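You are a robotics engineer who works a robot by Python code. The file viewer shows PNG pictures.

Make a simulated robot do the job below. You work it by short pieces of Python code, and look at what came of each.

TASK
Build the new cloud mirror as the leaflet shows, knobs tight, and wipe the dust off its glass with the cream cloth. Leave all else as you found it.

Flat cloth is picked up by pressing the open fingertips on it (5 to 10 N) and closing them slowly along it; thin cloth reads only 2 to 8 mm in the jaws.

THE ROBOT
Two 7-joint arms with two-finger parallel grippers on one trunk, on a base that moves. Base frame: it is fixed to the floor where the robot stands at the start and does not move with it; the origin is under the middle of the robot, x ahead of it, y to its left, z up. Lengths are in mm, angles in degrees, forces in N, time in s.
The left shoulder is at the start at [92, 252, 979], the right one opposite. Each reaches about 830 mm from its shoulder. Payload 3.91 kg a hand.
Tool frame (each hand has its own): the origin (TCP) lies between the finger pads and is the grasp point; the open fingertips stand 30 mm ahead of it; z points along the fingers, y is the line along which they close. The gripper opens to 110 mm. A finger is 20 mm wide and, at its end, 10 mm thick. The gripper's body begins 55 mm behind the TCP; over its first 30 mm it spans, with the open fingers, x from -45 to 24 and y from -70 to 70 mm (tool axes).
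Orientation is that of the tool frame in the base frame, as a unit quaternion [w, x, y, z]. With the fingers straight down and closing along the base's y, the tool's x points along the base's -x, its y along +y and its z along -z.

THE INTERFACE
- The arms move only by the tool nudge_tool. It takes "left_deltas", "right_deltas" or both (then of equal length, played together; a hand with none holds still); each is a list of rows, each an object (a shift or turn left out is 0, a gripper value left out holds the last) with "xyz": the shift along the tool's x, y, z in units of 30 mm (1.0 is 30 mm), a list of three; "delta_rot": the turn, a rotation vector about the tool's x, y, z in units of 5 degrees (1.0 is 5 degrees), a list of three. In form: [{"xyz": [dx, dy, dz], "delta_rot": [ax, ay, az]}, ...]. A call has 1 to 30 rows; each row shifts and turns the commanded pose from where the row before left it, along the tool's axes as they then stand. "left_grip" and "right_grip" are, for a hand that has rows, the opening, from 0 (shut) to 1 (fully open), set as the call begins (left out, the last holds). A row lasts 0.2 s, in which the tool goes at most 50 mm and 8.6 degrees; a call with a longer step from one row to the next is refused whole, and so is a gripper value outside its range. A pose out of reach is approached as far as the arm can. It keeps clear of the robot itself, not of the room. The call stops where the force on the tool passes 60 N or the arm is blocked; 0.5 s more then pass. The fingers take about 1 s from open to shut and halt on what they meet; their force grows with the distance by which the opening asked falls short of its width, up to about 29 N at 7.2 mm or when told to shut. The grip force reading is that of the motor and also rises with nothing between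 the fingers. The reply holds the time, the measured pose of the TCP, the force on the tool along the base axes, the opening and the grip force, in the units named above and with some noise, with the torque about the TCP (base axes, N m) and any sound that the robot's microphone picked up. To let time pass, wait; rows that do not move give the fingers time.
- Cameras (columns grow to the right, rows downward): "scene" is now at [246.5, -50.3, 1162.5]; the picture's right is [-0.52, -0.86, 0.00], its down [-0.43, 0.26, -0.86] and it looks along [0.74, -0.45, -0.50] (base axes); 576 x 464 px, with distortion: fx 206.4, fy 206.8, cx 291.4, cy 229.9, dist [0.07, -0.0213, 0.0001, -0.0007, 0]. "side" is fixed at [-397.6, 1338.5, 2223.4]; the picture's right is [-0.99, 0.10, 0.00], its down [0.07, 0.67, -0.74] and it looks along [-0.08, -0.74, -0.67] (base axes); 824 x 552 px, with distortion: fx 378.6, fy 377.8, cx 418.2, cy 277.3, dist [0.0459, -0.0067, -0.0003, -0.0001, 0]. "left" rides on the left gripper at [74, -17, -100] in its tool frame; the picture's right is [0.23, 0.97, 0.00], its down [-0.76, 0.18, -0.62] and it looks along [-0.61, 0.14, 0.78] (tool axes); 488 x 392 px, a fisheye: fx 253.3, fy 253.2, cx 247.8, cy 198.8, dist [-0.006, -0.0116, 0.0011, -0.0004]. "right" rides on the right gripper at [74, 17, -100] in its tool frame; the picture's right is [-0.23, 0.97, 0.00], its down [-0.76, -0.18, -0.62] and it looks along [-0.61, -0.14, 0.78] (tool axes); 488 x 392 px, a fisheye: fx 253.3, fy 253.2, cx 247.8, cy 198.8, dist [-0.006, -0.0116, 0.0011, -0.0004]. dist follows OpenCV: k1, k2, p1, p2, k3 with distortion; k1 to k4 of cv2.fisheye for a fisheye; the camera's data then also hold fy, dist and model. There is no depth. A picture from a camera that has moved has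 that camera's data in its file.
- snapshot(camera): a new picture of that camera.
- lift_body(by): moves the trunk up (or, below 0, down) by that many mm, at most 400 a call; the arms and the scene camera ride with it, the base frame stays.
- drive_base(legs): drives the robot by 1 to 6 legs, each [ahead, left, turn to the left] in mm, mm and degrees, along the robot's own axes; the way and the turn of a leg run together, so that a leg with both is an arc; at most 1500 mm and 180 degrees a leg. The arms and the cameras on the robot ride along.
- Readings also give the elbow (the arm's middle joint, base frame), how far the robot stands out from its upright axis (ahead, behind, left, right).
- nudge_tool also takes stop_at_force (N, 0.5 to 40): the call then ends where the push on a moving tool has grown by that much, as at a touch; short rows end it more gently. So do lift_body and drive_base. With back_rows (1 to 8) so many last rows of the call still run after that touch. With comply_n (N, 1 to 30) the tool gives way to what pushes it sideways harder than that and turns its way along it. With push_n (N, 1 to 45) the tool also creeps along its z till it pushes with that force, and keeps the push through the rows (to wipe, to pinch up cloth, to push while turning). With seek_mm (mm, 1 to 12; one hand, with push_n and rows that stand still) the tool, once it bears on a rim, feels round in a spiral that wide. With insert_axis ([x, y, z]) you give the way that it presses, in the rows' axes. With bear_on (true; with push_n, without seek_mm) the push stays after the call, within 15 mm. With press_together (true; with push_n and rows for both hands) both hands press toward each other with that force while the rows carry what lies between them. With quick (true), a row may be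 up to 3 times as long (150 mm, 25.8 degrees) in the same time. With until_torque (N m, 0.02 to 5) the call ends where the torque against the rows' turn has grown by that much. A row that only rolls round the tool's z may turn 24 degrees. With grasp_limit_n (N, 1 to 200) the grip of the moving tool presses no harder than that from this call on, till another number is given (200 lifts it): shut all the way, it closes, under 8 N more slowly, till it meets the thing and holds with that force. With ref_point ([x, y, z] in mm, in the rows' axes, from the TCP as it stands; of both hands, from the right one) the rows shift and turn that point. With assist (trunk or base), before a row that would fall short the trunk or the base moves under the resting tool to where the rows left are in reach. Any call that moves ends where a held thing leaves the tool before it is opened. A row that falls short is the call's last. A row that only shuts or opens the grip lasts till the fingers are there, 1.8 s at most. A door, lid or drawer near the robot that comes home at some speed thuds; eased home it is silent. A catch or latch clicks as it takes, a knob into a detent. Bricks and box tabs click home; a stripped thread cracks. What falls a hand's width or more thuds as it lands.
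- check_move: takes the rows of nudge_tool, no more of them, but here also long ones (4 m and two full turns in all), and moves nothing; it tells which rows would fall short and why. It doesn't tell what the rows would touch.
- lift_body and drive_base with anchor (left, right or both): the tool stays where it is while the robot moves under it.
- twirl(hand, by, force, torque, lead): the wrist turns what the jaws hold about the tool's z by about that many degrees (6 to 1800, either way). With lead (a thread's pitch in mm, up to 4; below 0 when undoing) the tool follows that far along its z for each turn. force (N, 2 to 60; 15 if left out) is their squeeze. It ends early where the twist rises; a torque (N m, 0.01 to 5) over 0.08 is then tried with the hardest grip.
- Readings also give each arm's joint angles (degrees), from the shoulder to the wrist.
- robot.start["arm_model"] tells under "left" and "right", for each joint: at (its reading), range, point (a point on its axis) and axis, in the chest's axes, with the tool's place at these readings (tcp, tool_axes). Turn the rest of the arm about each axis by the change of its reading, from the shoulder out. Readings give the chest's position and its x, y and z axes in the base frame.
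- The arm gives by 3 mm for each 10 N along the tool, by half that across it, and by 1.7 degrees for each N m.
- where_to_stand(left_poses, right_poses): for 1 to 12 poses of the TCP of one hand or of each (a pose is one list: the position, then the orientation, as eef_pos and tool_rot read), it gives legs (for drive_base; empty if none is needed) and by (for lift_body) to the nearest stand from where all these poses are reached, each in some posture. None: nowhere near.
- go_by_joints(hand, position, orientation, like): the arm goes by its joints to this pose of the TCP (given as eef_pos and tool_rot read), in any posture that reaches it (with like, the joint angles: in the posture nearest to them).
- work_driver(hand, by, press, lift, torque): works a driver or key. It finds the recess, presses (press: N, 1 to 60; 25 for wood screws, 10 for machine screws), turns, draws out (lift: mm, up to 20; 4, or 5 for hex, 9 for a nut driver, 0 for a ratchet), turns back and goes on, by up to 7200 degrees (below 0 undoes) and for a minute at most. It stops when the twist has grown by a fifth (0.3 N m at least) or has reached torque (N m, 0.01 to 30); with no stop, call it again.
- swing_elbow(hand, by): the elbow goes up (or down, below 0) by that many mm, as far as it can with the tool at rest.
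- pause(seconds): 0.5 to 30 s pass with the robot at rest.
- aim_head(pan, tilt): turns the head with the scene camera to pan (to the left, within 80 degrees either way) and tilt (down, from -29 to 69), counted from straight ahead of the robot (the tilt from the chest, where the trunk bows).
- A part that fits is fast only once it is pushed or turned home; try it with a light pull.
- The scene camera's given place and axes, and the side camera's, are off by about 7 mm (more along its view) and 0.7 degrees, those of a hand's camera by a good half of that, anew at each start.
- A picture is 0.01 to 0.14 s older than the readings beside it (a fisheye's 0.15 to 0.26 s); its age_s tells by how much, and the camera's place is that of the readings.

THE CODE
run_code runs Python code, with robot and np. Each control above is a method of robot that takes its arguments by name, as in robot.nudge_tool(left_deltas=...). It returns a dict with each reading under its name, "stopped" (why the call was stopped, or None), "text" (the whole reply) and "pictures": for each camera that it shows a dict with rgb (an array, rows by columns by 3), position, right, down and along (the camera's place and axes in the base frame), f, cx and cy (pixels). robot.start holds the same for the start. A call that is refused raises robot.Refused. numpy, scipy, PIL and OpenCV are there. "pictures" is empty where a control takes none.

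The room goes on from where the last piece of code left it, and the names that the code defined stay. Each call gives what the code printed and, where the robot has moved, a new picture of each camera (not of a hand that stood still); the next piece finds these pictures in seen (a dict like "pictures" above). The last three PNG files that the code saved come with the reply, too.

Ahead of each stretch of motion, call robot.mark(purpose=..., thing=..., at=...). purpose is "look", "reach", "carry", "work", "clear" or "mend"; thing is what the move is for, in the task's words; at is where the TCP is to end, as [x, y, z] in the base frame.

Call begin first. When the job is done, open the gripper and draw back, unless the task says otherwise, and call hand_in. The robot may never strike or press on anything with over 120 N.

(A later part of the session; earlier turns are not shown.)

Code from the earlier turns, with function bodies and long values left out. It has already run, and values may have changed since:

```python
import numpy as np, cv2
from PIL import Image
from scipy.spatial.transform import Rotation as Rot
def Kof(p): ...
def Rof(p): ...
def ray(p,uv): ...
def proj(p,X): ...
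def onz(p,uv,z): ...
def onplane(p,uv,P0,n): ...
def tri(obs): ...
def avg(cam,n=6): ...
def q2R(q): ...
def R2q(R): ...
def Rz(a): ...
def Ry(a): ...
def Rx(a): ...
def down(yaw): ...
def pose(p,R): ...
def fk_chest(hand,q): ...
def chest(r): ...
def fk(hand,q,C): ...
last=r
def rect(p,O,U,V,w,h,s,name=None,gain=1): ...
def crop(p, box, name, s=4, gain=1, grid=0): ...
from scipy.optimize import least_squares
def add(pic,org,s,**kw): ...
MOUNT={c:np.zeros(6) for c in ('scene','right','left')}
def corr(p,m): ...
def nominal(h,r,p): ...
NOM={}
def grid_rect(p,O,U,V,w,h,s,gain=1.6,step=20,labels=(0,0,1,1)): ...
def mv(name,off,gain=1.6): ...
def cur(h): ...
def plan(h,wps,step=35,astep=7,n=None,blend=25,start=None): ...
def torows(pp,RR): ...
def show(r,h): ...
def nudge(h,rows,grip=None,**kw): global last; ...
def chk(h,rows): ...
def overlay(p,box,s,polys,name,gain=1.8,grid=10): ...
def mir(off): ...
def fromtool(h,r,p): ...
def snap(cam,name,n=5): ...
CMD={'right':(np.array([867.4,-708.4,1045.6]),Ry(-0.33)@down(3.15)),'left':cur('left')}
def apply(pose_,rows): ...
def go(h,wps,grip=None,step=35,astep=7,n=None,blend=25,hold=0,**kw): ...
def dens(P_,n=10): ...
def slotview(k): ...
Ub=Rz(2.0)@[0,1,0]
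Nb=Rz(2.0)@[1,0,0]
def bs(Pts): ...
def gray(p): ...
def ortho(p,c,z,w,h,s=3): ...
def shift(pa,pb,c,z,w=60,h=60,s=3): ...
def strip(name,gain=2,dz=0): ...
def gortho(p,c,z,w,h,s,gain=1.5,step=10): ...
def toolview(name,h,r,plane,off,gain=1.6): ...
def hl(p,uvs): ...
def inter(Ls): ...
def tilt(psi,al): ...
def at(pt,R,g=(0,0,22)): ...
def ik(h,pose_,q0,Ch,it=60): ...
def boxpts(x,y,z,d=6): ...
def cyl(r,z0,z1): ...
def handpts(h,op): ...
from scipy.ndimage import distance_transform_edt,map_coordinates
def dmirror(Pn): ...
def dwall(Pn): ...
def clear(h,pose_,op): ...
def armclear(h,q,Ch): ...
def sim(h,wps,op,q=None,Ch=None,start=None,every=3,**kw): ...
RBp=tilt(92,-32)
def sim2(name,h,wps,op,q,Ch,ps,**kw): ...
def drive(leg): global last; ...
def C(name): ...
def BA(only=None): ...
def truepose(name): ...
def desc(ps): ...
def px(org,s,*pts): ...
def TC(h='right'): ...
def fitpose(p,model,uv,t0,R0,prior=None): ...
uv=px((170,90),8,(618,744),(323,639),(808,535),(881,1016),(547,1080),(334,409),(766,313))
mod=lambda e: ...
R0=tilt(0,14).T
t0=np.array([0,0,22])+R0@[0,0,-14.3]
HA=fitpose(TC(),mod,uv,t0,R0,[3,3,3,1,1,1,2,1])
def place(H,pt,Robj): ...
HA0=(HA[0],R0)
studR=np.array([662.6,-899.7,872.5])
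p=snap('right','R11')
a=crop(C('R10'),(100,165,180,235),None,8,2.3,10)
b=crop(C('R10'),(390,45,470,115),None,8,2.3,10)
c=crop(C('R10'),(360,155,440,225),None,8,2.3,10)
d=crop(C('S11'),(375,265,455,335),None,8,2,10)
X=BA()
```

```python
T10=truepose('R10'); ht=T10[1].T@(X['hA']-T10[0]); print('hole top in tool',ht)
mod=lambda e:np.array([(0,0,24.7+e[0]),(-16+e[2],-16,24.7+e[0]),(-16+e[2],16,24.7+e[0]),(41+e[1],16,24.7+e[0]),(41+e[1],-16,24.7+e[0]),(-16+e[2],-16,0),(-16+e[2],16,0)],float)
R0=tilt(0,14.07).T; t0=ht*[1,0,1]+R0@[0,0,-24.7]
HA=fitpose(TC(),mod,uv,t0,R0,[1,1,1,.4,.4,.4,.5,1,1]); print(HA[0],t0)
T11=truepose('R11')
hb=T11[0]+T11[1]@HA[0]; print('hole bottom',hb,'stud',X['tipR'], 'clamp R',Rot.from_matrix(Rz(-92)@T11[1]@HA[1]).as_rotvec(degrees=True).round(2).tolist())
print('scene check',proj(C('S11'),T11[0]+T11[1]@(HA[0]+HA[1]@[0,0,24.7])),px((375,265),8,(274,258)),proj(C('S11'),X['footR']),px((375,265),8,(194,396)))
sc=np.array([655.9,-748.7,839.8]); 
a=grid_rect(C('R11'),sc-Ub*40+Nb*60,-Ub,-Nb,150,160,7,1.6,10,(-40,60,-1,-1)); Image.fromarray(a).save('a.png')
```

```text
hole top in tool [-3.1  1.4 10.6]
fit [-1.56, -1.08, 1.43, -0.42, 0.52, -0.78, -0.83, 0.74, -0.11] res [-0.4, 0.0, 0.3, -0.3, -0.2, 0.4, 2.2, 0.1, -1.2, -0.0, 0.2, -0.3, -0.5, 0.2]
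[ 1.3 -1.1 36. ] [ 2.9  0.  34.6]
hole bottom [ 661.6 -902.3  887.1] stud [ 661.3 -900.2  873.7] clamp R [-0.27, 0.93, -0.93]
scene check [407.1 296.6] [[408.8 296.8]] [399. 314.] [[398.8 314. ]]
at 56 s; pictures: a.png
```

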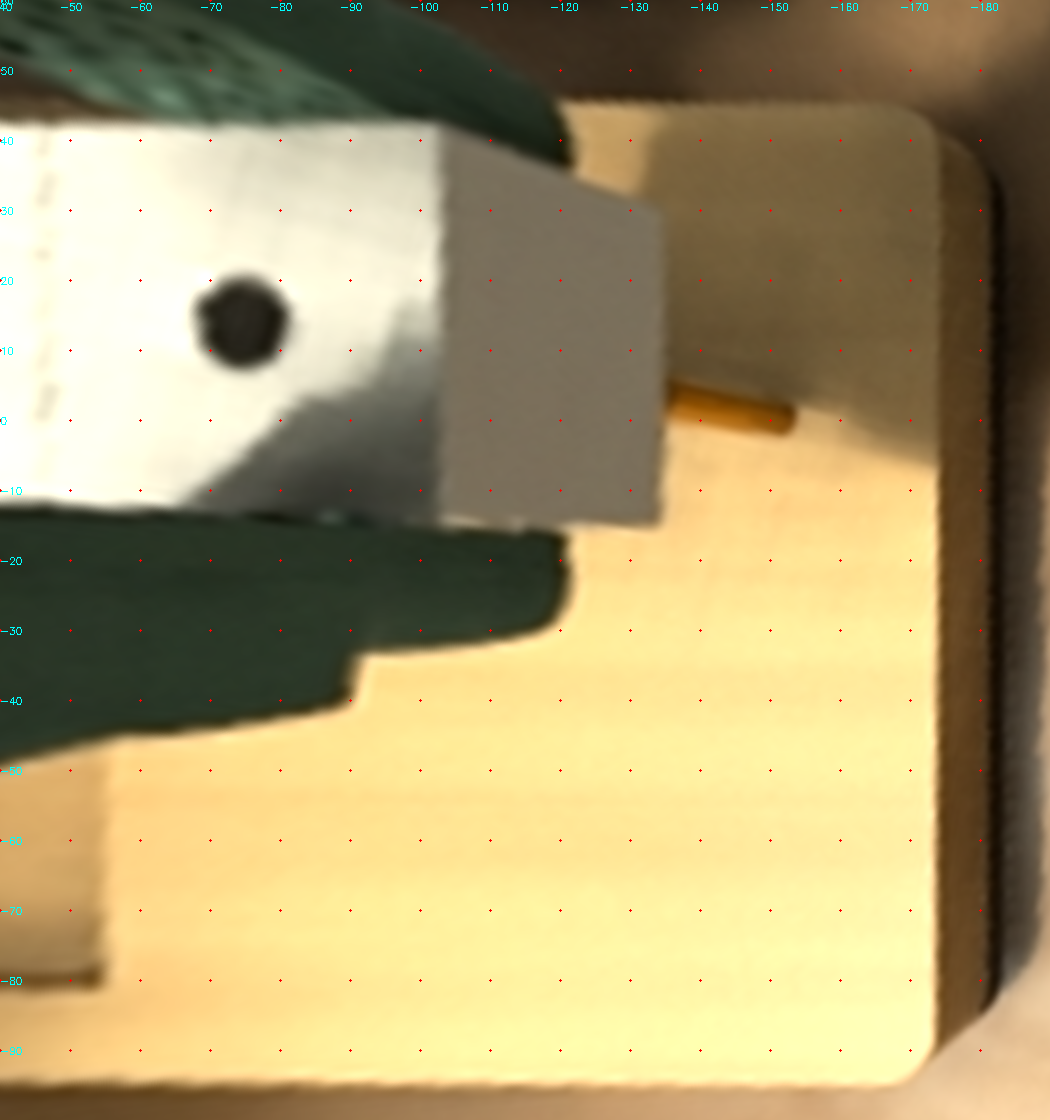

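```python
keep=[0,1,4,5,6]
HA=fitpose(TC(),lambda e:mod(e)[keep],uv[keep],t0,R0,[1,1,1,.3,.3,.3,.5,1,.5]); print(HA[0])
hb=T11[0]+T11[1]@HA[0]; print('hole bottom',hb,'stud',X['tipR'], 'clamp R',Rot.from_matrix(Rz(-92)@T11[1]@HA[1]).as_rotvec(degrees=True).round(2).tolist())
studR=X['tipR'].copy(); studL=X['tipL'].copy()
CMD['right']=T11; HA0=(HA[0],R0)
go('right',[place(HA0,studR+[0,0,6],Rz(92)),place(HA0,studR+[0,0,-36],Rz(92))],n=16,blend=1,stop_at_force=5)
p=snap('right','R12')
```

```text
fit [-0.7, -0.48, -0.04, -0.07, 0.07, 0.2, -0.73, -0.12, 0.24] res [-0.1, 0.0, 0.0, 0.1, -0.2, 0.1, 0.3, -0.1, -0.1, -0.2]
[ 2.2 -0.5 34.5]
hole bottom [ 661.  -903.5  888.3] stud [ 661.3 -900.2  873.7] clamp R [0.08, 0.48, 0.05]
right t 60.1 stop: stopped in row 16 (right hand): the force on the tool changed by as much as was asked; the commanded pose now lies on the row's line, as far along as the tool got pos [660.6, -906.6, 874.6] yaw 92.0 z [-0.007, 0.247, -0.969] F [1.3, 2.2, 0.3] T [0.03, 0.01, -0.05] open 31.3 gf 29.2
   q [-14.6, 64.9, 32.7, 111.9, 83.2, -89.7, -84.7] elbow [354.8, -963.3, 1064.0]
   ! right joints allow a turn about the tool's z of: [260.0, -80.0]
   ! stopped in row 16 (right hand): the force on the tool changed by as much as was asked; the commanded pose now lies on the row's line, as far along as the tool got
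at 60 s; pictures: scene, right, side
```

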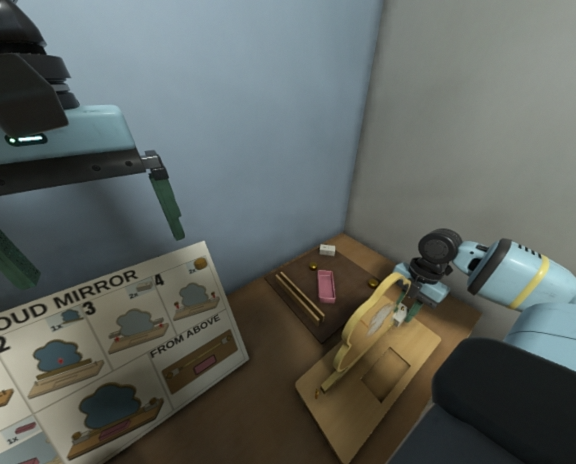

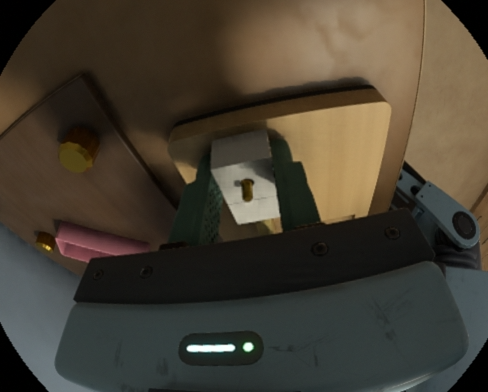

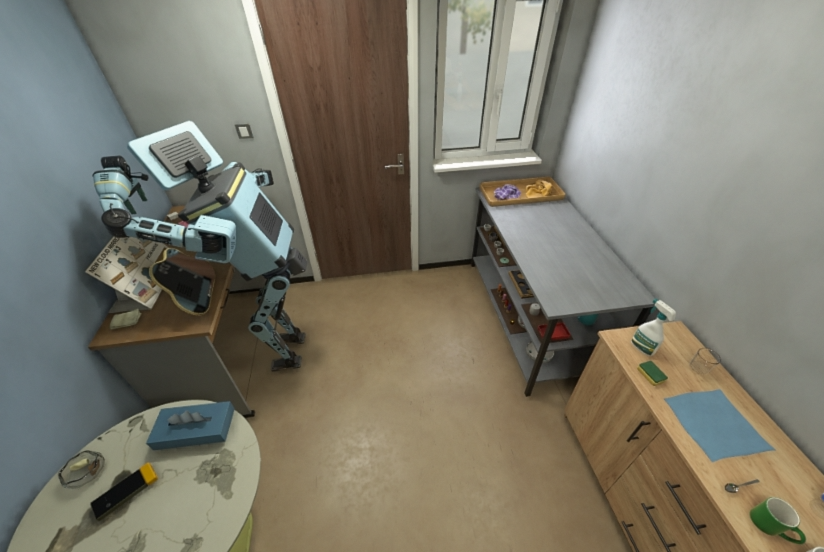

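```python
CMD['right']=place(HA0,studR+[0,0,-34],Rz(92))
RB=tilt(43.3,20); gB=np.array([961.6,-938.8,840.5])
wB=[(CMD['right'][0]+[0,-4,55],None),at((760,-915,910),tilt(80,14)),at(gB+[-25,-20,60],RB),at(gB,RB)]
q,ps=sim('right',wB,48,every=2)
g2=np.array([862,-900,840.5]); g2n=g2+Rz(90)@[-28,0,0]; Ch=chest(last)
q,ps=sim2('set','right',[at(gB+[-5,0,20],RB),at(g2n+[0,0,20],tilt(90,20)),at(g2n,tilt(90,20))],32,q,Ch,ps)
q,ps=sim2('regrip','right',[at(g2,tilt(90,-32))],48,q,Ch,ps)
q,ps=sim2('lift','right',[at(g2+[0,0,80],tilt(92,-32))],32,q,Ch,ps)
crop(p,(170,90,330,240),'a.png',6,2,10);
```

```text
1 [ 663. -910.  915.]  [-15, 66, 39, 113, 86, -96, -83] elb [ 358. -968. 1070.] {'body': (21, 90, 960), 'cam': (129, 63, 975), 'fing': (40, 169, 883)} arm (81, 74)
3 [ 713. -916.  930.]  [-8, 77, 29, 106, 92, -88, -76] elb [ 402. -983. 1111.] {'body': (24, 82, 975), 'cam': (134, 55, 991), 'fing': (45, 156, 898)} arm (91, 56)
5 [ 776. -925.  930.]  [-11, 102, 13, 95, 114, -64, -75] elb [ 476. -980. 1224.] {'body': (53, 70, 975), 'cam': (147, 46, 990), 'fing': (91, 137, 898)} arm (116, 55)
7 [ 835. -940.  927.]  [-28, 112, 21, 81, 129, -56, -73] elb [ 533. -959. 1243.] {'body': (117, 50, 970), 'cam': (171, 36, 982), 'fing': (148, 112, 894)} arm (134, 49)
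9 [ 895. -955.  923.]  [-42, 120, 28, 66, 141, -54, -70] elb [ 584. -935. 1234.] {'body': (169, 34, 965), 'cam': (203, 33, 974), 'fing': (203, 88, 891)} arm (138, 40)
11 [ 940. -957.  899.]  [-54, 128, 34, 52, 150, -53, -69] elb [ 627. -908. 1204.] {'body': (204, 29, 940), 'cam': (224, 40, 947), 'fing': (245, 56, 867)} arm (102, 44)
13 [ 956. -944.  861.]  [-63, 132, 37, 44, 154, -52, -72] elb [ 649. -889. 1173.] {'body': (215, 13, 902), 'cam': (218, 51, 909), 'fing': (253, 39, 829)} arm (68, 57)
set 10  body [139  17 902] cam [219  15 909] fing [169  49 829] arm [83 41] [-57, 122, 38, 60, 143, -63, -111] [ 603. -928. 1191.]
regrip 9  body [125  48 880] cam [160  25 917] fing [155 126 827] arm [68 54] [-44, 147, 14, 90, 90, -53, -40] [ 680. -831. 1266.]
lift 3  body [124  93 906] cam [161 164 991] fing [163 134 855] arm [ 77 135] [-31, 145, 12, 96, 93, -58, -47] [ 648. -842. 1320.]
at 60 s; pictures: a.png
```

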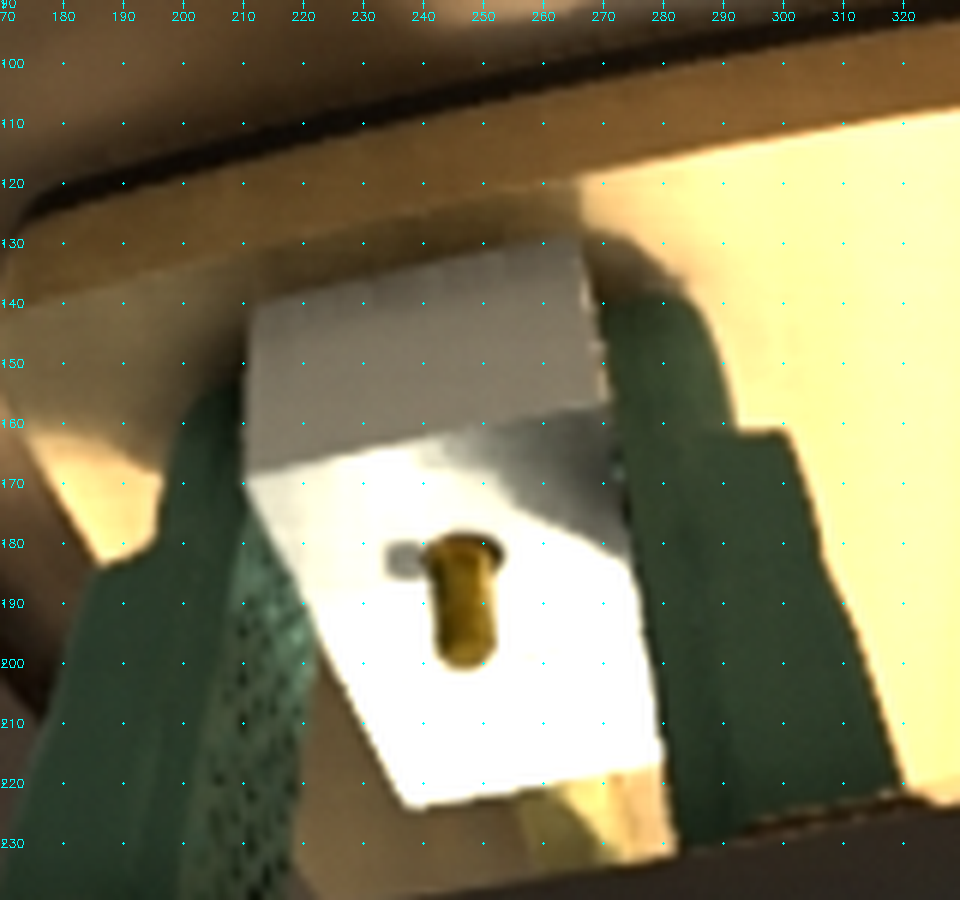

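```python
robot.mark(purpose='clear',thing='white clamp',at=wB[0][0].round().tolist())
nudge('right',[{}],grip=48)
robot.mark(purpose='reach',thing='second white clamp',at=at(gB,RB)[0].round().tolist())
go('right',[wB[0],wB[1],at(gB+[-25,-15,60],RB),at(gB+[-5,-5,35],RB)])
p=snap('right','R13')
print(desc(CMD['right']),desc(cur('right')))
def gortho(p,c,z,w,h,s,gain=1.5,step=10):
    x0=round((c[0]+h/2)/10)*10;y0=round((c[1]+w/2)/10)*10
    return grid_rect(p,[x0,y0,z],[0,-1,0],[-1,0,0],w,h,s,gain,step,(y0,x0,-1,-1))
Image.fromarray(gortho(p,(975,-928),850.4,100,100,8)).save('a.png')
```

```text
right t 60.6 stop: None pos [659.9, -907.7, 873.0] yaw 92.0 z [-0.007, 0.247, -0.969] F [-0.2, -1.3, 0.4] T [-0.03, 0.01, -0.03] open 47.7 gf 0.1
   q [-14.7, 64.8, 32.8, 111.8, 83.1, -89.8, -84.8] elbow [352.4, -961.9, 1062.1]
   ! right joints allow a turn about the tool's z of: [260.0, -80.0]
right t 63.7 stop: None pos [949.8, -949.8, 900.4] yaw 43.6 z [0.254, 0.239, -0.937] F [0.5, 0.1, 0.2] T [-0.01, 0.0, 0.0] open 47.7 gf 0.0
   q [-56.8, 128.9, 37.5, 49.1, 148.6, -54.2, -69.0] elbow [635.0, -904.3, 1195.5]
   ! right joints allow a turn about the tool's z of: [240.0, -110.0]
([951.1, -949.0, 896.2], 'yaw 43.30', 'tilt 20.00', 'roll 0.00') ([949.8, -949.8, 900.4], 'yaw 43.63', 'tilt 20.42', 'roll -0.11')
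at 64 s; pictures: scene, right, side, a.png
```

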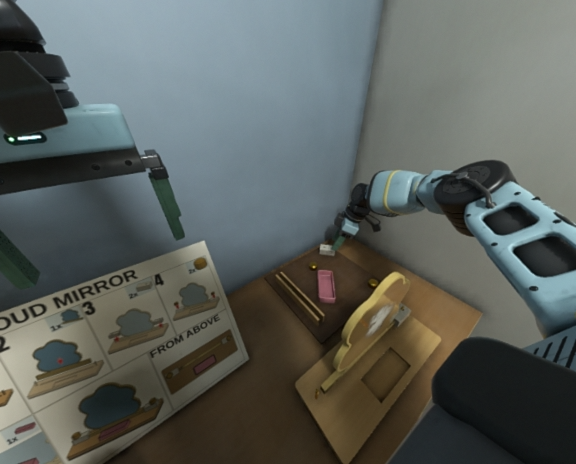

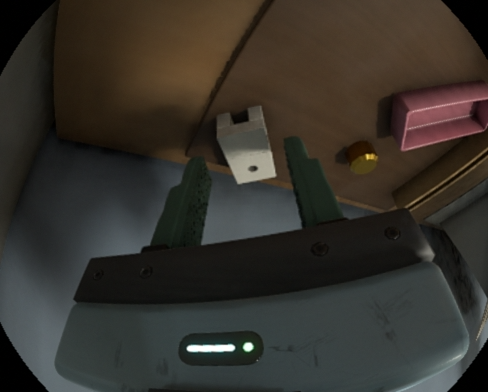

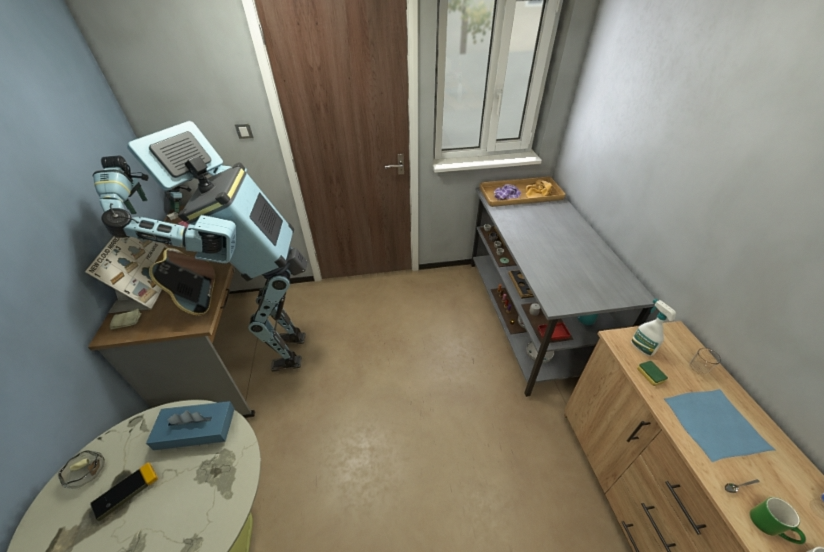

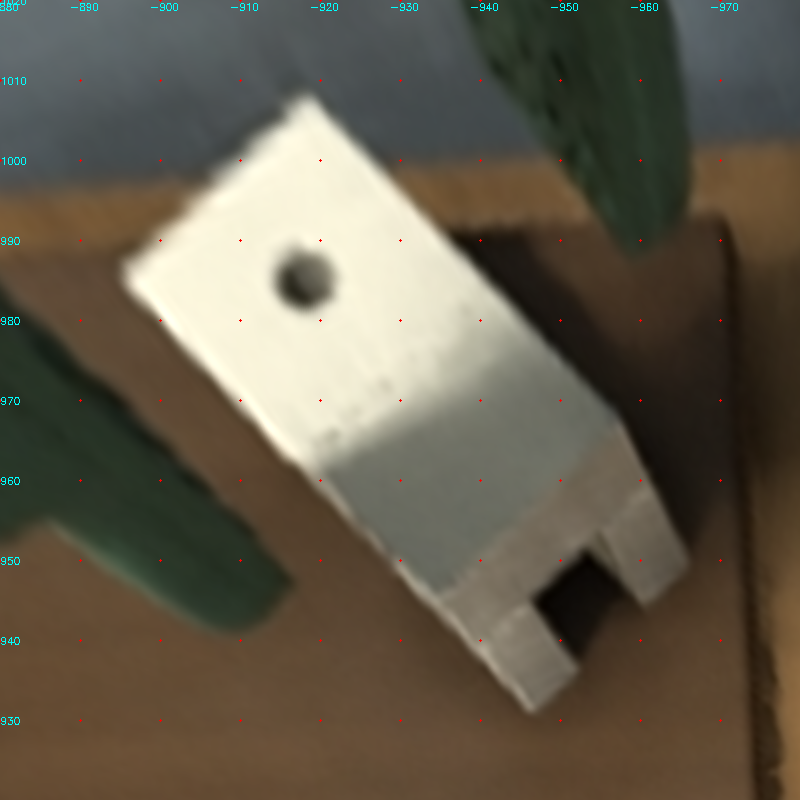

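```python
CMD['right']=(np.array([949.5,-949.6,898.3]),tilt(43.5,20.2))
go('right',[at(gB,RB)],step=15)
nudge('right',[{}],grip=0)
robot.mark(purpose='carry',thing='second white clamp',at=at(g2n,tilt(90,20))[0].round().tolist())
go('right',[at(gB+[-6,0,18],RB),at(g2n+[6,0,18],tilt(90,20)),at(g2n+[0,0,0.3],tilt(90,20))],step=25)
p=snap('right','R14')
```

```text
right t 64.7 stop: None pos [957.9, -941.3, 860.0] yaw 43.3 z [0.249, 0.237, -0.939] F [0.5, -0.3, -0.6] T [0.0, -0.03, 0.01] open 47.7 gf 0.1
   q [-64.5, 132.0, 40.5, 43.6, 151.0, -52.7, -71.0] elbow [648.3, -889.5, 1168.1]
   ! right joints allow a turn about the tool's z of: [240.0, -100.0]
right t 65.5 stop: None pos [957.7, -941.4, 860.2] yaw 43.3 z [0.252, 0.236, -0.939] F [-0.4, -0.2, -0.4] T [0.02, 0.0, -0.01] open 31.2 gf 29.0
   q [-64.5, 132.0, 40.5, 43.6, 151.0, -52.7, -71.0] elbow [648.3, -889.5, 1168.1]
   ! right joints allow a turn about the tool's z of: [240.0, -100.0]
right t 67.9 stop: None pos [864.5, -934.7, 860.0] yaw 90.1 z [0.004, 0.344, -0.939] F [-0.4, 0.3, -1.5] T [0.01, 0.01, 0.03] open 31.2 gf 29.0
   q [-59.3, 120.9, 43.1, 59.3, 139.0, -64.3, -109.8] elbow [599.8, -927.5, 1184.7]
   ! right joints allow a turn about the tool's z of: [290.0, -60.0]
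at 68 s; pictures: scene, right, side
```

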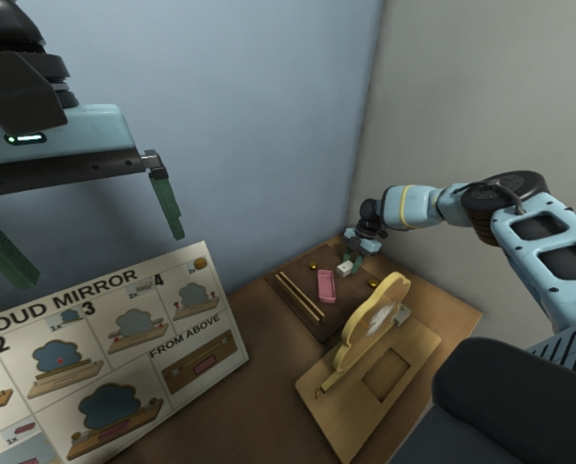

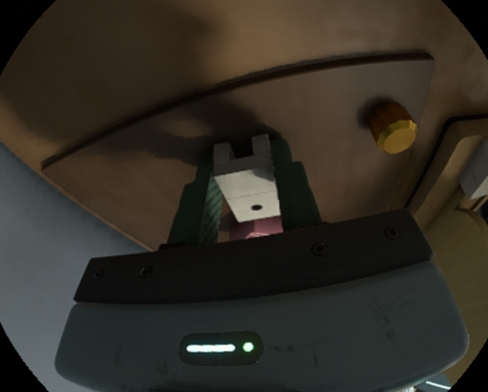

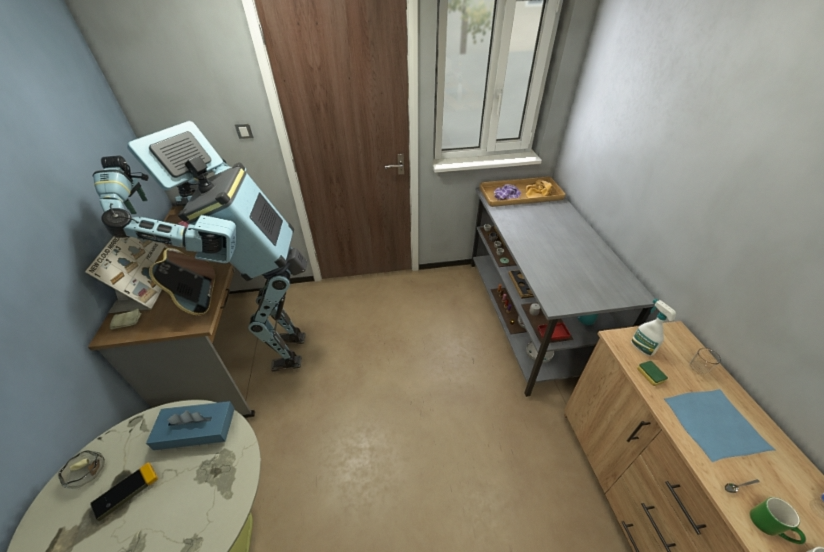

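```python
print(onz(p,(256.5,207.3),850.4),onz(p,(399,139),846),X['kA'])
robot.mark(purpose='reach',thing='second white clamp',at=at(g2,tilt(90,-32))[0].round().tolist())
nudge('right',[{}],grip=48)
g2=np.array([862,-901,842.5])
go('right',[at(g2n*2/3+g2/3+[0,0,3],tilt(90,3)),at(g2n/3+g2*2/3+[0,0,4],tilt(90,-15)),at(g2,tilt(90,-32))],astep=6.5)
nudge('right',[{}],grip=0)
p=snap('right','R15')
crop(p,(170,70,330,230),'a.png',7,2,10);
```

```text
[ 864.9 -897.8  850.4] [ 774.3 -936.8  846. ] [ 770.7 -934.2  846. ]
right t 68.5 stop: None pos [864.5, -934.5, 860.2] yaw 90.1 z [0.004, 0.344, -0.939] F [-0.3, -0.7, -0.8] T [0.0, -0.01, -0.03] open 48.2 gf 0.0
   q [-59.3, 120.9, 43.1, 59.3, 139.0, -64.3, -109.7] elbow [599.8, -927.5, 1184.7]
   ! right joints allow a turn about the tool's z of: [290.0, -60.0]
right t 71.1 stop: None pos [863.6, -886.8, 859.2] yaw 90.2 z [0.006, -0.53, -0.848] F [0.0, 0.2, 0.3] T [-0.03, 0.04, 0.0] open 48.2 gf 0.1
   q [-46.6, 140.2, 23.4, 89.2, 83.3, -60.6, -41.1] elbow [666.8, -857.7, 1248.9]
   ! right joints allow a turn about the tool's z of: [210.0, -130.0]
right t 71.6 stop: None pos [863.7, -886.8, 859.1] yaw 90.1 z [0.004, -0.531, -0.847] F [-0.4, 0.1, 0.7] T [0.03, -0.01, -0.01] open 31.3 gf 28.7
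   q [-46.6, 140.2, 23.4, 89.2, 83.4, -60.6, -41.1] elbow [666.8, -857.7, 1248.9]
   ! right joints allow a turn about the tool's z of: [210.0, -130.0]
at 72 s; pictures: scene, right, side, a.png
```

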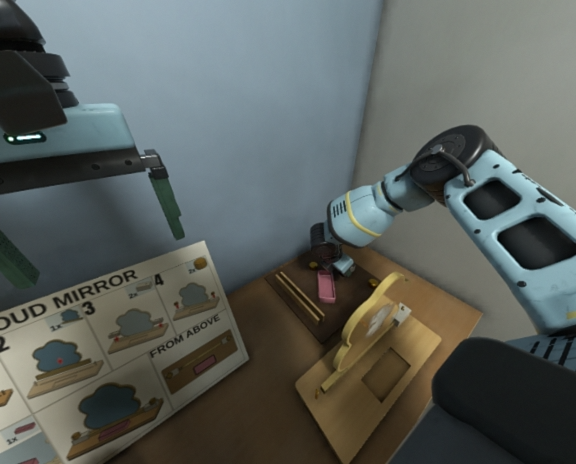

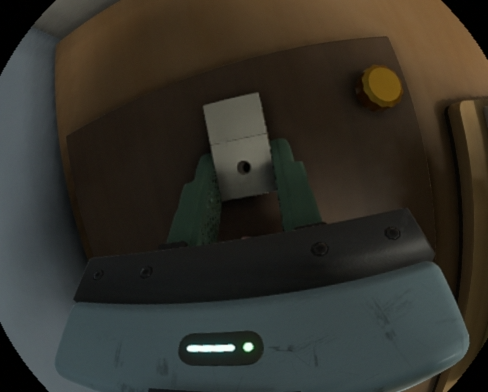

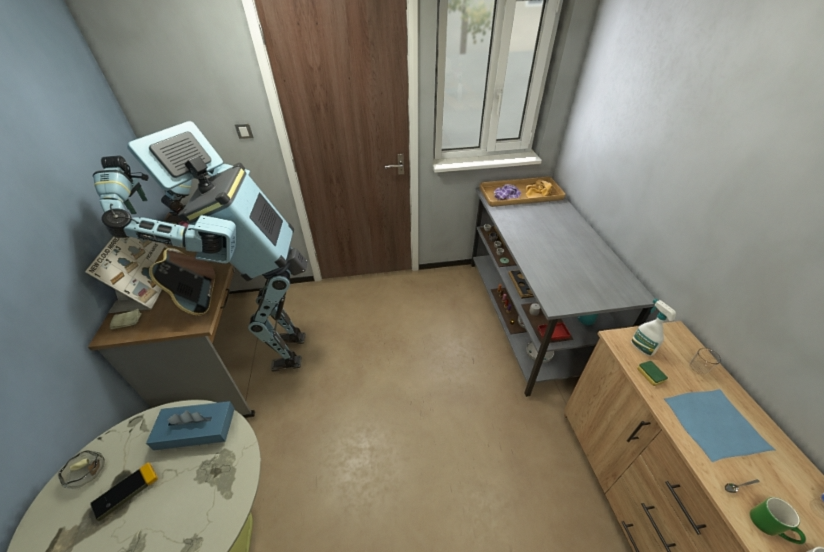

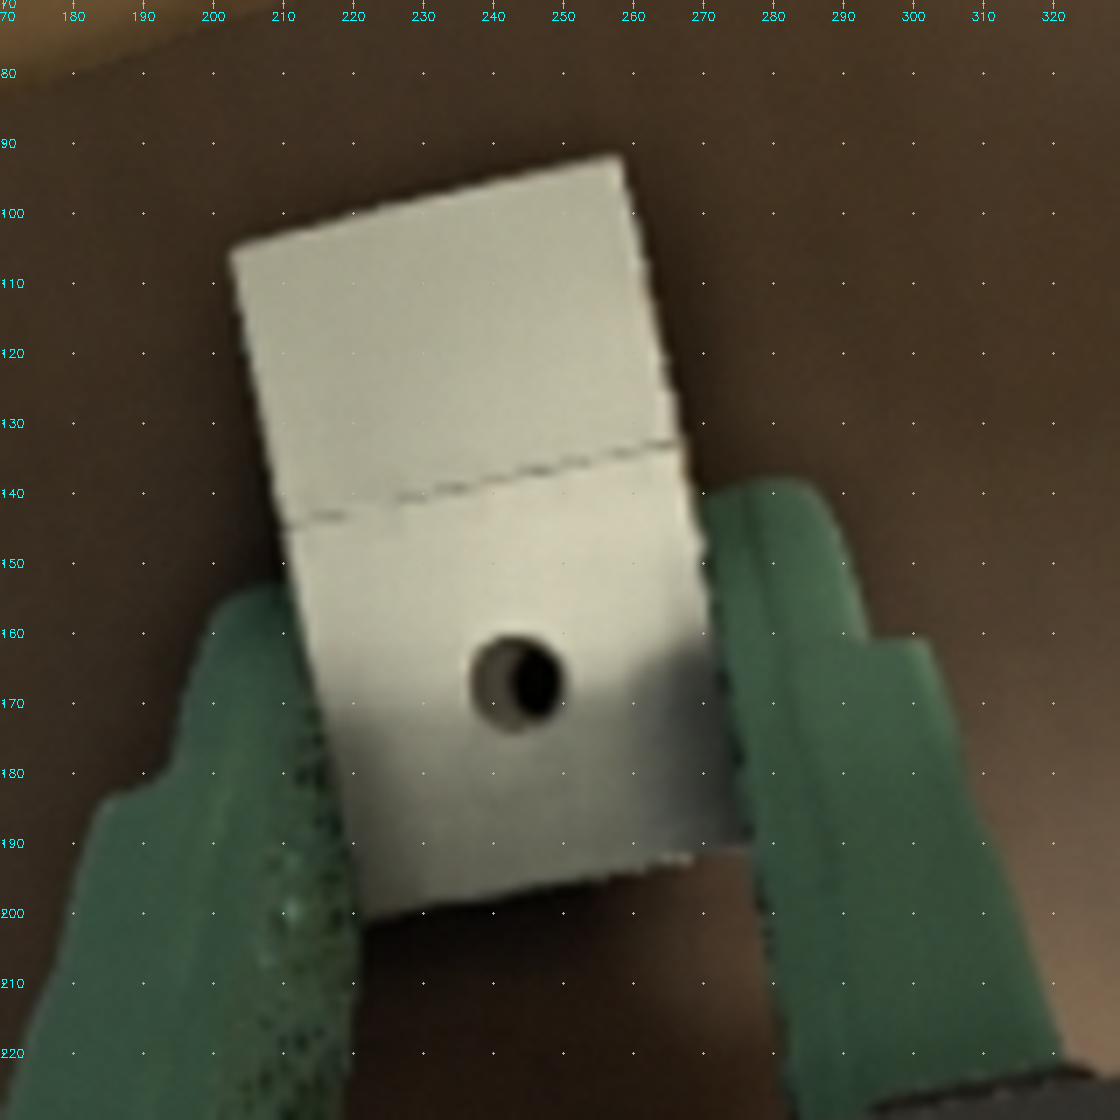

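```python
uv=px((170,70),7,(517,683),(229,250),(621,153),(361,922))
R0=tilt(180,-32).T; t0=np.array([0,0,22])+R0@[0,0,-15.5]
HB=fitpose(TC(),[(0,0,24.7),(41,16,24.7),(41,-16,24.7),(-16,16,24.7)],uv,t0,R0,[3,1,3,.3,.3,.3]); print(HB[0]); HB0=(HB[0],R0)
c,A=chest(last); b0=np.array(last['robot x, y, heading'][:2]+[0])
def standch(dx,dy,dh): return (Rz(dh)@(c-b0)+b0+[dx,dy,0],Rz(dh)@A)
kB=np.array([938.9,-827.9,840.]);kA=np.array([770.7,-934.2,840.])
for st in ((-20,115,0),(-10,160,0),(-40,130,12),(-40,170,15)):
    print(st); ChB=standch(*st); q=np.array(last['right_joint angles'])
    ps=at(g2+[0,0,80],tilt(90,-32)); q,e=ik('right',ps,q,(c,A)); ps=(Rz(st[2])@(ps[0]-b0)+b0+[st[0],st[1],0],Rz(st[2])@ps[1]); print(clear('right',ps,32),armclear('right',q,ChB))
    q,ps=sim2('sL','right',[at((770,-640,915),RBp),at((700,-585,910),RBp),at(studL+[0,0,25],RBp),at(studL+[0,0,-18],RBp)],32,q,ChB,ps)
    q,ps=sim2('kB','right',[at(studL+[0,10,40],RBp),at((760,-620,910),RBp),at(kB+[0,0,60],tilt(110,-26)),at(kB,tilt(110,-26))],44,q,ChB,ps)
    q,ps=sim2('kL','right',[at(kB+[0,0,80],tilt(110,-26)),at((760,-610,915),tilt(110,-26)),at(studL+[0,0,30],tilt(125,-26))]+[at(studL+[0,0,8],tilt(a,-26)) for a in (125,100,75,50,35)],40,q,ChB,ps)
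    q,ps=sim2('kA','right',[at(studL+[30,10,50],tilt(35,-30)),at((800,-650,930),tilt(70,-10)),at((820,-880,930),tilt(70,15)),at(kA+[0,0,50],tilt(60,25)),at(kA,tilt(60,25))],44,q,ChB,ps)
    q,ps=sim2('kR','right',[at(kA+[0,0,80],tilt(80,25)),at(studR+[0,0,30],tilt(142,25))]+[at(studR+[0,0,8],tilt(a,25)) for a in (142,120,92,65,42)],40,q,ChB,ps)
```

```text
fit [-1.23, -0.52, 1.09, 0.02, 0.12, -0.24] res [0.1, 0.7, 0.5, -0.8, -1.0, 0.1, 0.4, 0.0]
[-9.4 -0.5 36.2]
(-20, 115, 0)
{'body': (108, 105, 962), 'cam': (141, 179, 1046), 'fing': (147, 147, 910)} (78, 154)
sL 12  body [ 46 111 895] cam [ 28 185 979] fing [ 10 153 843] arm [ 58 159] [-50, 146, 36, 135, 73, -81, 8] [ 670. -710. 1244.]
kB 17  body [ 54  23 887] cam [ 32  75 964] fing [ 22  51 828] arm [27 99] [-59, 137, 40, 64, 87, -54, -82] [ 646. -754. 1195.]
kL 32 ERR3 body [ 27  23 896] cam [  9  75 973] fing [ 17  52 837] arm [ 32 100] [-49, 130, 46, 124, 99, -81, 31] [ 615. -782. 1232.]
kA 21  body [ 46  28 897] cam [ 42  31 897] fing [ 19 107 828] arm [40 54] [-64, 104, 51, 54, 142, -64, -101] [ 494. -859. 1166.]
kR 31  body [ 14  16 905] cam [123  10 904] fing [ 16 108 835] arm [61 46] [-48, 70, 60, 95, 104, -66, -62] [ 308. -863. 1133.]
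(-10, 160, 0)
{'body': (120, 92, 962), 'cam': (152, 166, 1046), 'fing': (158, 134, 910)} (99, 142)
sL 11  body [ 47 102 895] cam [ 28 175 979] fing [ 10 144 843] arm [ 72 150] [-43, 143, 25, 138, 68, -75, 7] [ 659. -686. 1269.]
kB 17  body [ 54  23 887] cam [ 32  75 964] fing [ 22  51 828] arm [37 98] [-57, 136, 32, 61, 94, -49, -89] [ 650. -716. 1200.]
kL 32 ERR6 body [ 27  23 896] cam [  9  75 973] fing [ 17  52 837] arm [41 98] [-40, 125, 35, 125, 97, -78, 25] [ 595. -758. 1251.]
kA 21 ERR1 body [ 46  28 897] cam [ 42  31 897] fing [ 19 107 828] arm [36 65] [-66, 112, 35, 36, 164, -71, -115] [ 541. -798. 1158.]
kR 31  body [ 14  16 905] cam [123  10 904] fing [ 16 108 835] arm [38 59] [-25, 65, 51, 85, 97, -80, -68] [ 326. -809. 1084.]
(-40, 130, 12)
{'body': (179, 34, 962), 'cam': (218, 97, 1046), 'fing': (218, 70, 910)} (147, 94)
sL 11  body [ 51  50 895] cam [ 28 114 979] fing [ 10  86 843] arm [ 74 106] [-39, 136, 18, 142, 68, -74, 13] [ 694. -679. 1270.]
kB 17 ERR1 body [ 54  23 887] cam [ 32  75 964] fing [ 22  51 828] arm [53 95] [-47, 124, 20, 70, 92, -47, -81] [ 665. -734. 1221.]
kL 32 ERR8 body [ 27  23 896] cam [  9  75 973] fing [ 17  52 837] arm [38 96] [-33, 112, 28, 130, 95, -81, 30] [ 610. -779. 1234.]
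kA 21  body [ 46  28 897] cam [ 42  31 897] fing [ 19 107 828] arm [15 60] [-1, 77, 17, 50, 111, -79, -97] [ 489. -829. 1106.]
kR 31  body [ 14  16 905] cam [123  10 904] fing [ 16 108 835] arm [36 52] [-18, 45, 68, 90, 80, -97, -68] [ 348. -787. 1007.]
(-40, 170, 15)
{'body': (213, 12, 962), 'cam': (249, 72, 1046), 'fing': (250, 47, 910)} (179, 75)
sL 12 ERR2 body [ 51  27 895] cam [ 28  87 979] fing [ 10  62 843] arm [65 86] [-31, 121, 6, 144, 60, -79, 6] [ 658. -698. 1258.]
kB 17 ERR3 body [ 54  23 887] cam [ 32  75 964] fing [ 22  51 828] arm [52 95] [-45, 117, 17, 66, 94, -45, -89] [ 662. -704. 1215.]
kL 32 ERR9 body [ 27  23 896] cam [  9  75 973] fing [ 17  52 837] arm [ 0 96] [6, 84, -2, 131, 83, -104, 22] [ 537. -778. 1136.]
kA 21  body [ 46  28 897] cam [ 42  31 897] fing [ 19 107 828] arm [-3 71] [49, 83, -62, 24, 144, -80, -117] [ 560. -768. 1123.]
kR 31 ERR2 body [ 14  16 905] cam [123  10 904] fing [ 16 108 835] arm [-7 69] [-17, 46, 74, 79, 77, -100, -76] [ 379. -748. 1012.]
at 72 s; pictures: none, as the robot has not moved
```

```python
robot.mark(purpose='carry',thing='second white clamp',at=place(HB0,studL+[0,0,-34],Rz(-88))[0].round().tolist())
go('right',[at(g2+[-3,5,80],tilt(91,-32))])
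def drive(leg):
    global last
    last=robot.drive_base(legs=[leg]); b1=np.array(last['robot x, y, heading'])
    for h in CMD: CMD[h]=cur(h)
    print('base',b1,last['stopped']); show(last,'right')
drive([-25,130,0])
go('right',[place(HB0,(765,-645,900),Rz(-88)),place(HB0,(700,-590,893),Rz(-88)),place(HB0,studL+[0,0,13],Rz(-88))],step=30)
p=snap('right','R16');snap('scene','S16')
print(desc(CMD['right']),desc(cur('right')))
crop(p,(130,20,400,240),'a.png',5,2,10);crop(p,(225,150,262,185),'b.png',20,3,5);
```

```text
right t 72.7 stop: None pos [859.9, -882.0, 940.2] yaw 90.7 z [0.006, -0.53, -0.848] F [-0.5, -0.1, -0.2] T [-0.02, 0.03, 0.0] open 31.2 gf 29.2
   q [-35.9, 134.9, 26.8, 96.2, 83.8, -70.8, -45.7] elbow [632.5, -881.7, 1282.4]
   ! right joints allow a turn about the tool's z of: [220.0, -120.0]
base [ 336.4 -273.3    0.3] None
right t 75.0 stop: None pos [835.1, -753.3, 940.3] yaw 91.0 z [0.011, -0.529, -0.849] F [0.4, -0.5, 0.0] T [-0.02, 0.01, 0.02] open 31.2 gf 29.1
   q [-35.8, 134.8, 26.7, 96.2, 83.7, -70.6, -45.9] elbow [604.9, -753.5, 1286.9]
right t 77.6 stop: None pos [649.6, -585.7, 922.6] yaw 92.0 z [0.019, -0.526, -0.85] F [0.0, 0.5, -0.3] T [0.02, 0.02, 0.01] open 31.2 gf 29.0
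   q [-45.0, 135.5, 43.8, 139.6, 77.0, -90.6, 0.3] elbow [625.5, -744.6, 1250.0]
   ! right joints allow a turn about the tool's z of: [170.0, -170.0]
([649.5, -585.4, 922.4], 'yaw 92.00', 'tilt -32.00', 'roll -0.00') ([649.6, -585.7, 922.6], 'yaw 92.03', 'tilt -31.77', 'roll -0.01')
at 78 s; pictures: scene, right, left, side, a.png, b.png
```

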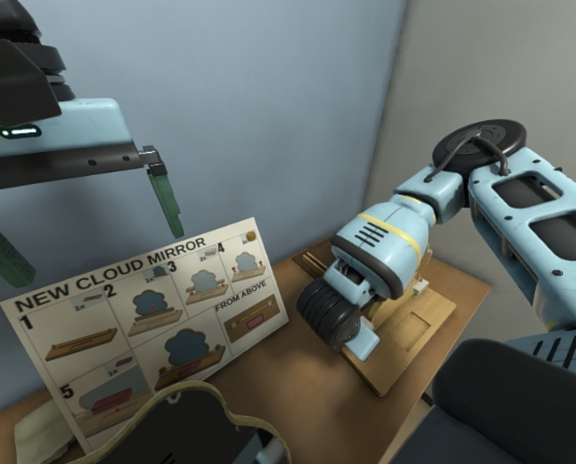

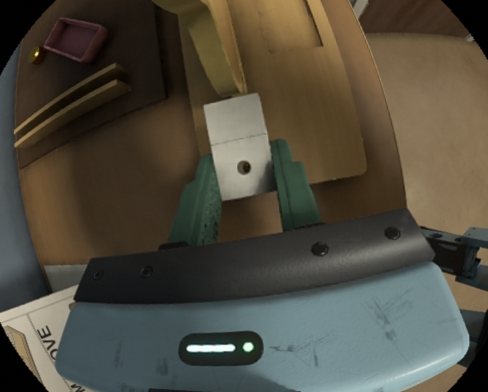

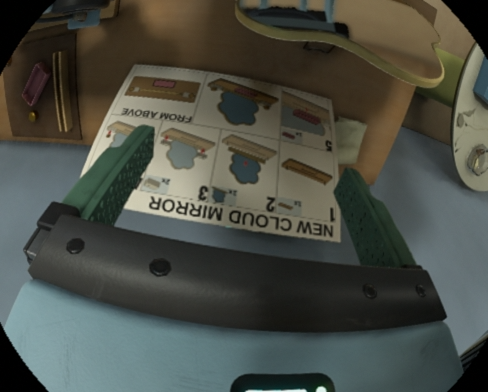

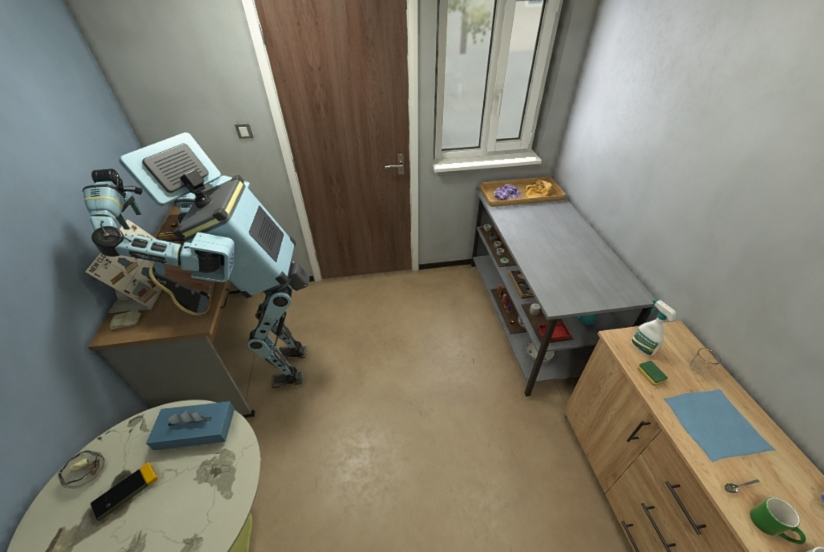

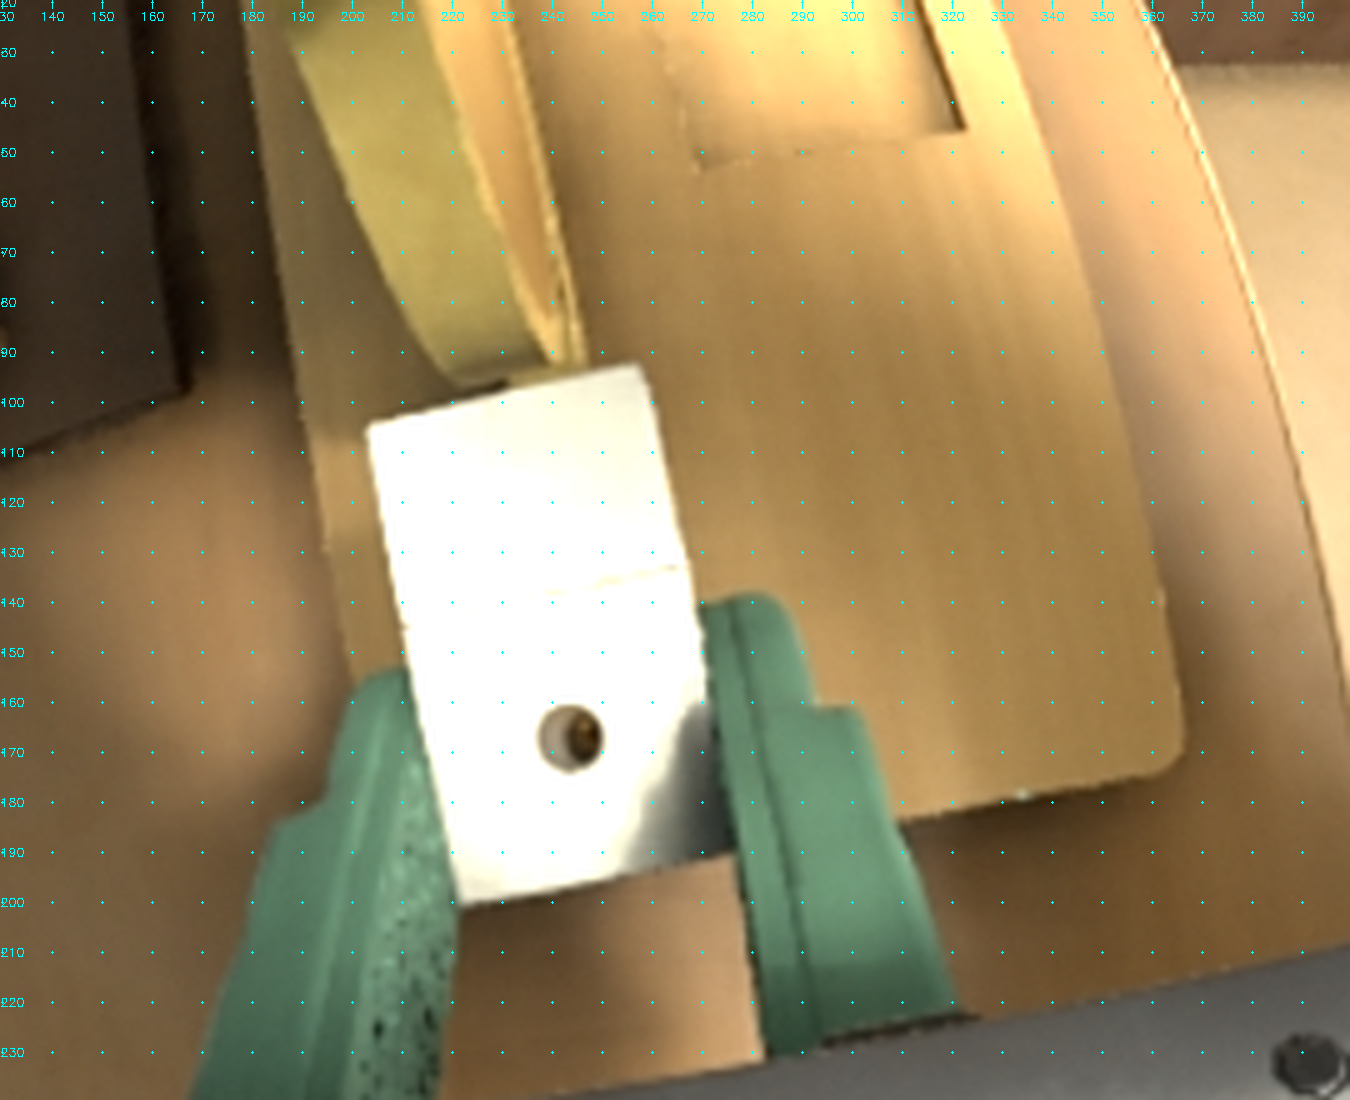

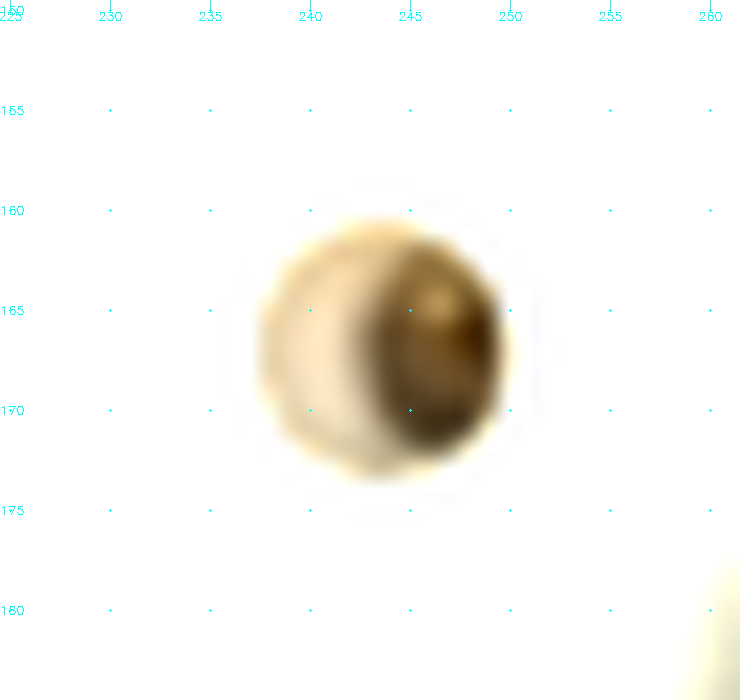

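```python
a=grid_rect(C('R16'),sc+Ub*190+Nb*60,-Ub,-Nb,150,160,7,1.6,10,(190,60,-1,-1)); Image.fromarray(a).save('a.png')
print(proj(p,studL),bs([studL,studR]), bs(onz(p,(250.5,165.8),873)))
T=truepose('R16'); print(bs(T[0]+T[1]@HB[0]))
def edge(p,P0,d,n,L=(-10,10),w=4):
    t=np.linspace(-w,w,81); s=np.linspace(L[0],L[1],30)
    uv=proj(p,(np.array(P0)+s[:,None,None]*d+t[None,:,None]*n).reshape(-1,3))
    g=map_coordinates(gray(p),[uv[:,1],uv[:,0]],order=3).reshape(30,81).mean(0); dg=np.abs(np.gradient(g)); return t[np.argmax(dg)]
for k,sg in (('R11',-1),('R16',1)):
    q_=C(k); print(k,'back',45+edge(q_,sc+Nb*45+Ub*sg*(145 if sg<0 else 120),Ub,Nb),'front',-95+edge(q_,sc-Nb*95+Ub*sg*145,Ub,Nb),'end',174+edge(q_,sc-Nb*70+Ub*sg*174,Nb,Ub*sg))
```

```text
[250.9 167.8] [[  -0.2  152.2   33.8]
 [   0.1 -151.6   33.9]] [ -0.1 150.8  33.2]
[ -0.1 152.1  47. ]
R11 back 45.3 front -94.9 end 173.6
R16 back 44.4 front -95.2 end 174.1
at 78 s; pictures: a.png
```

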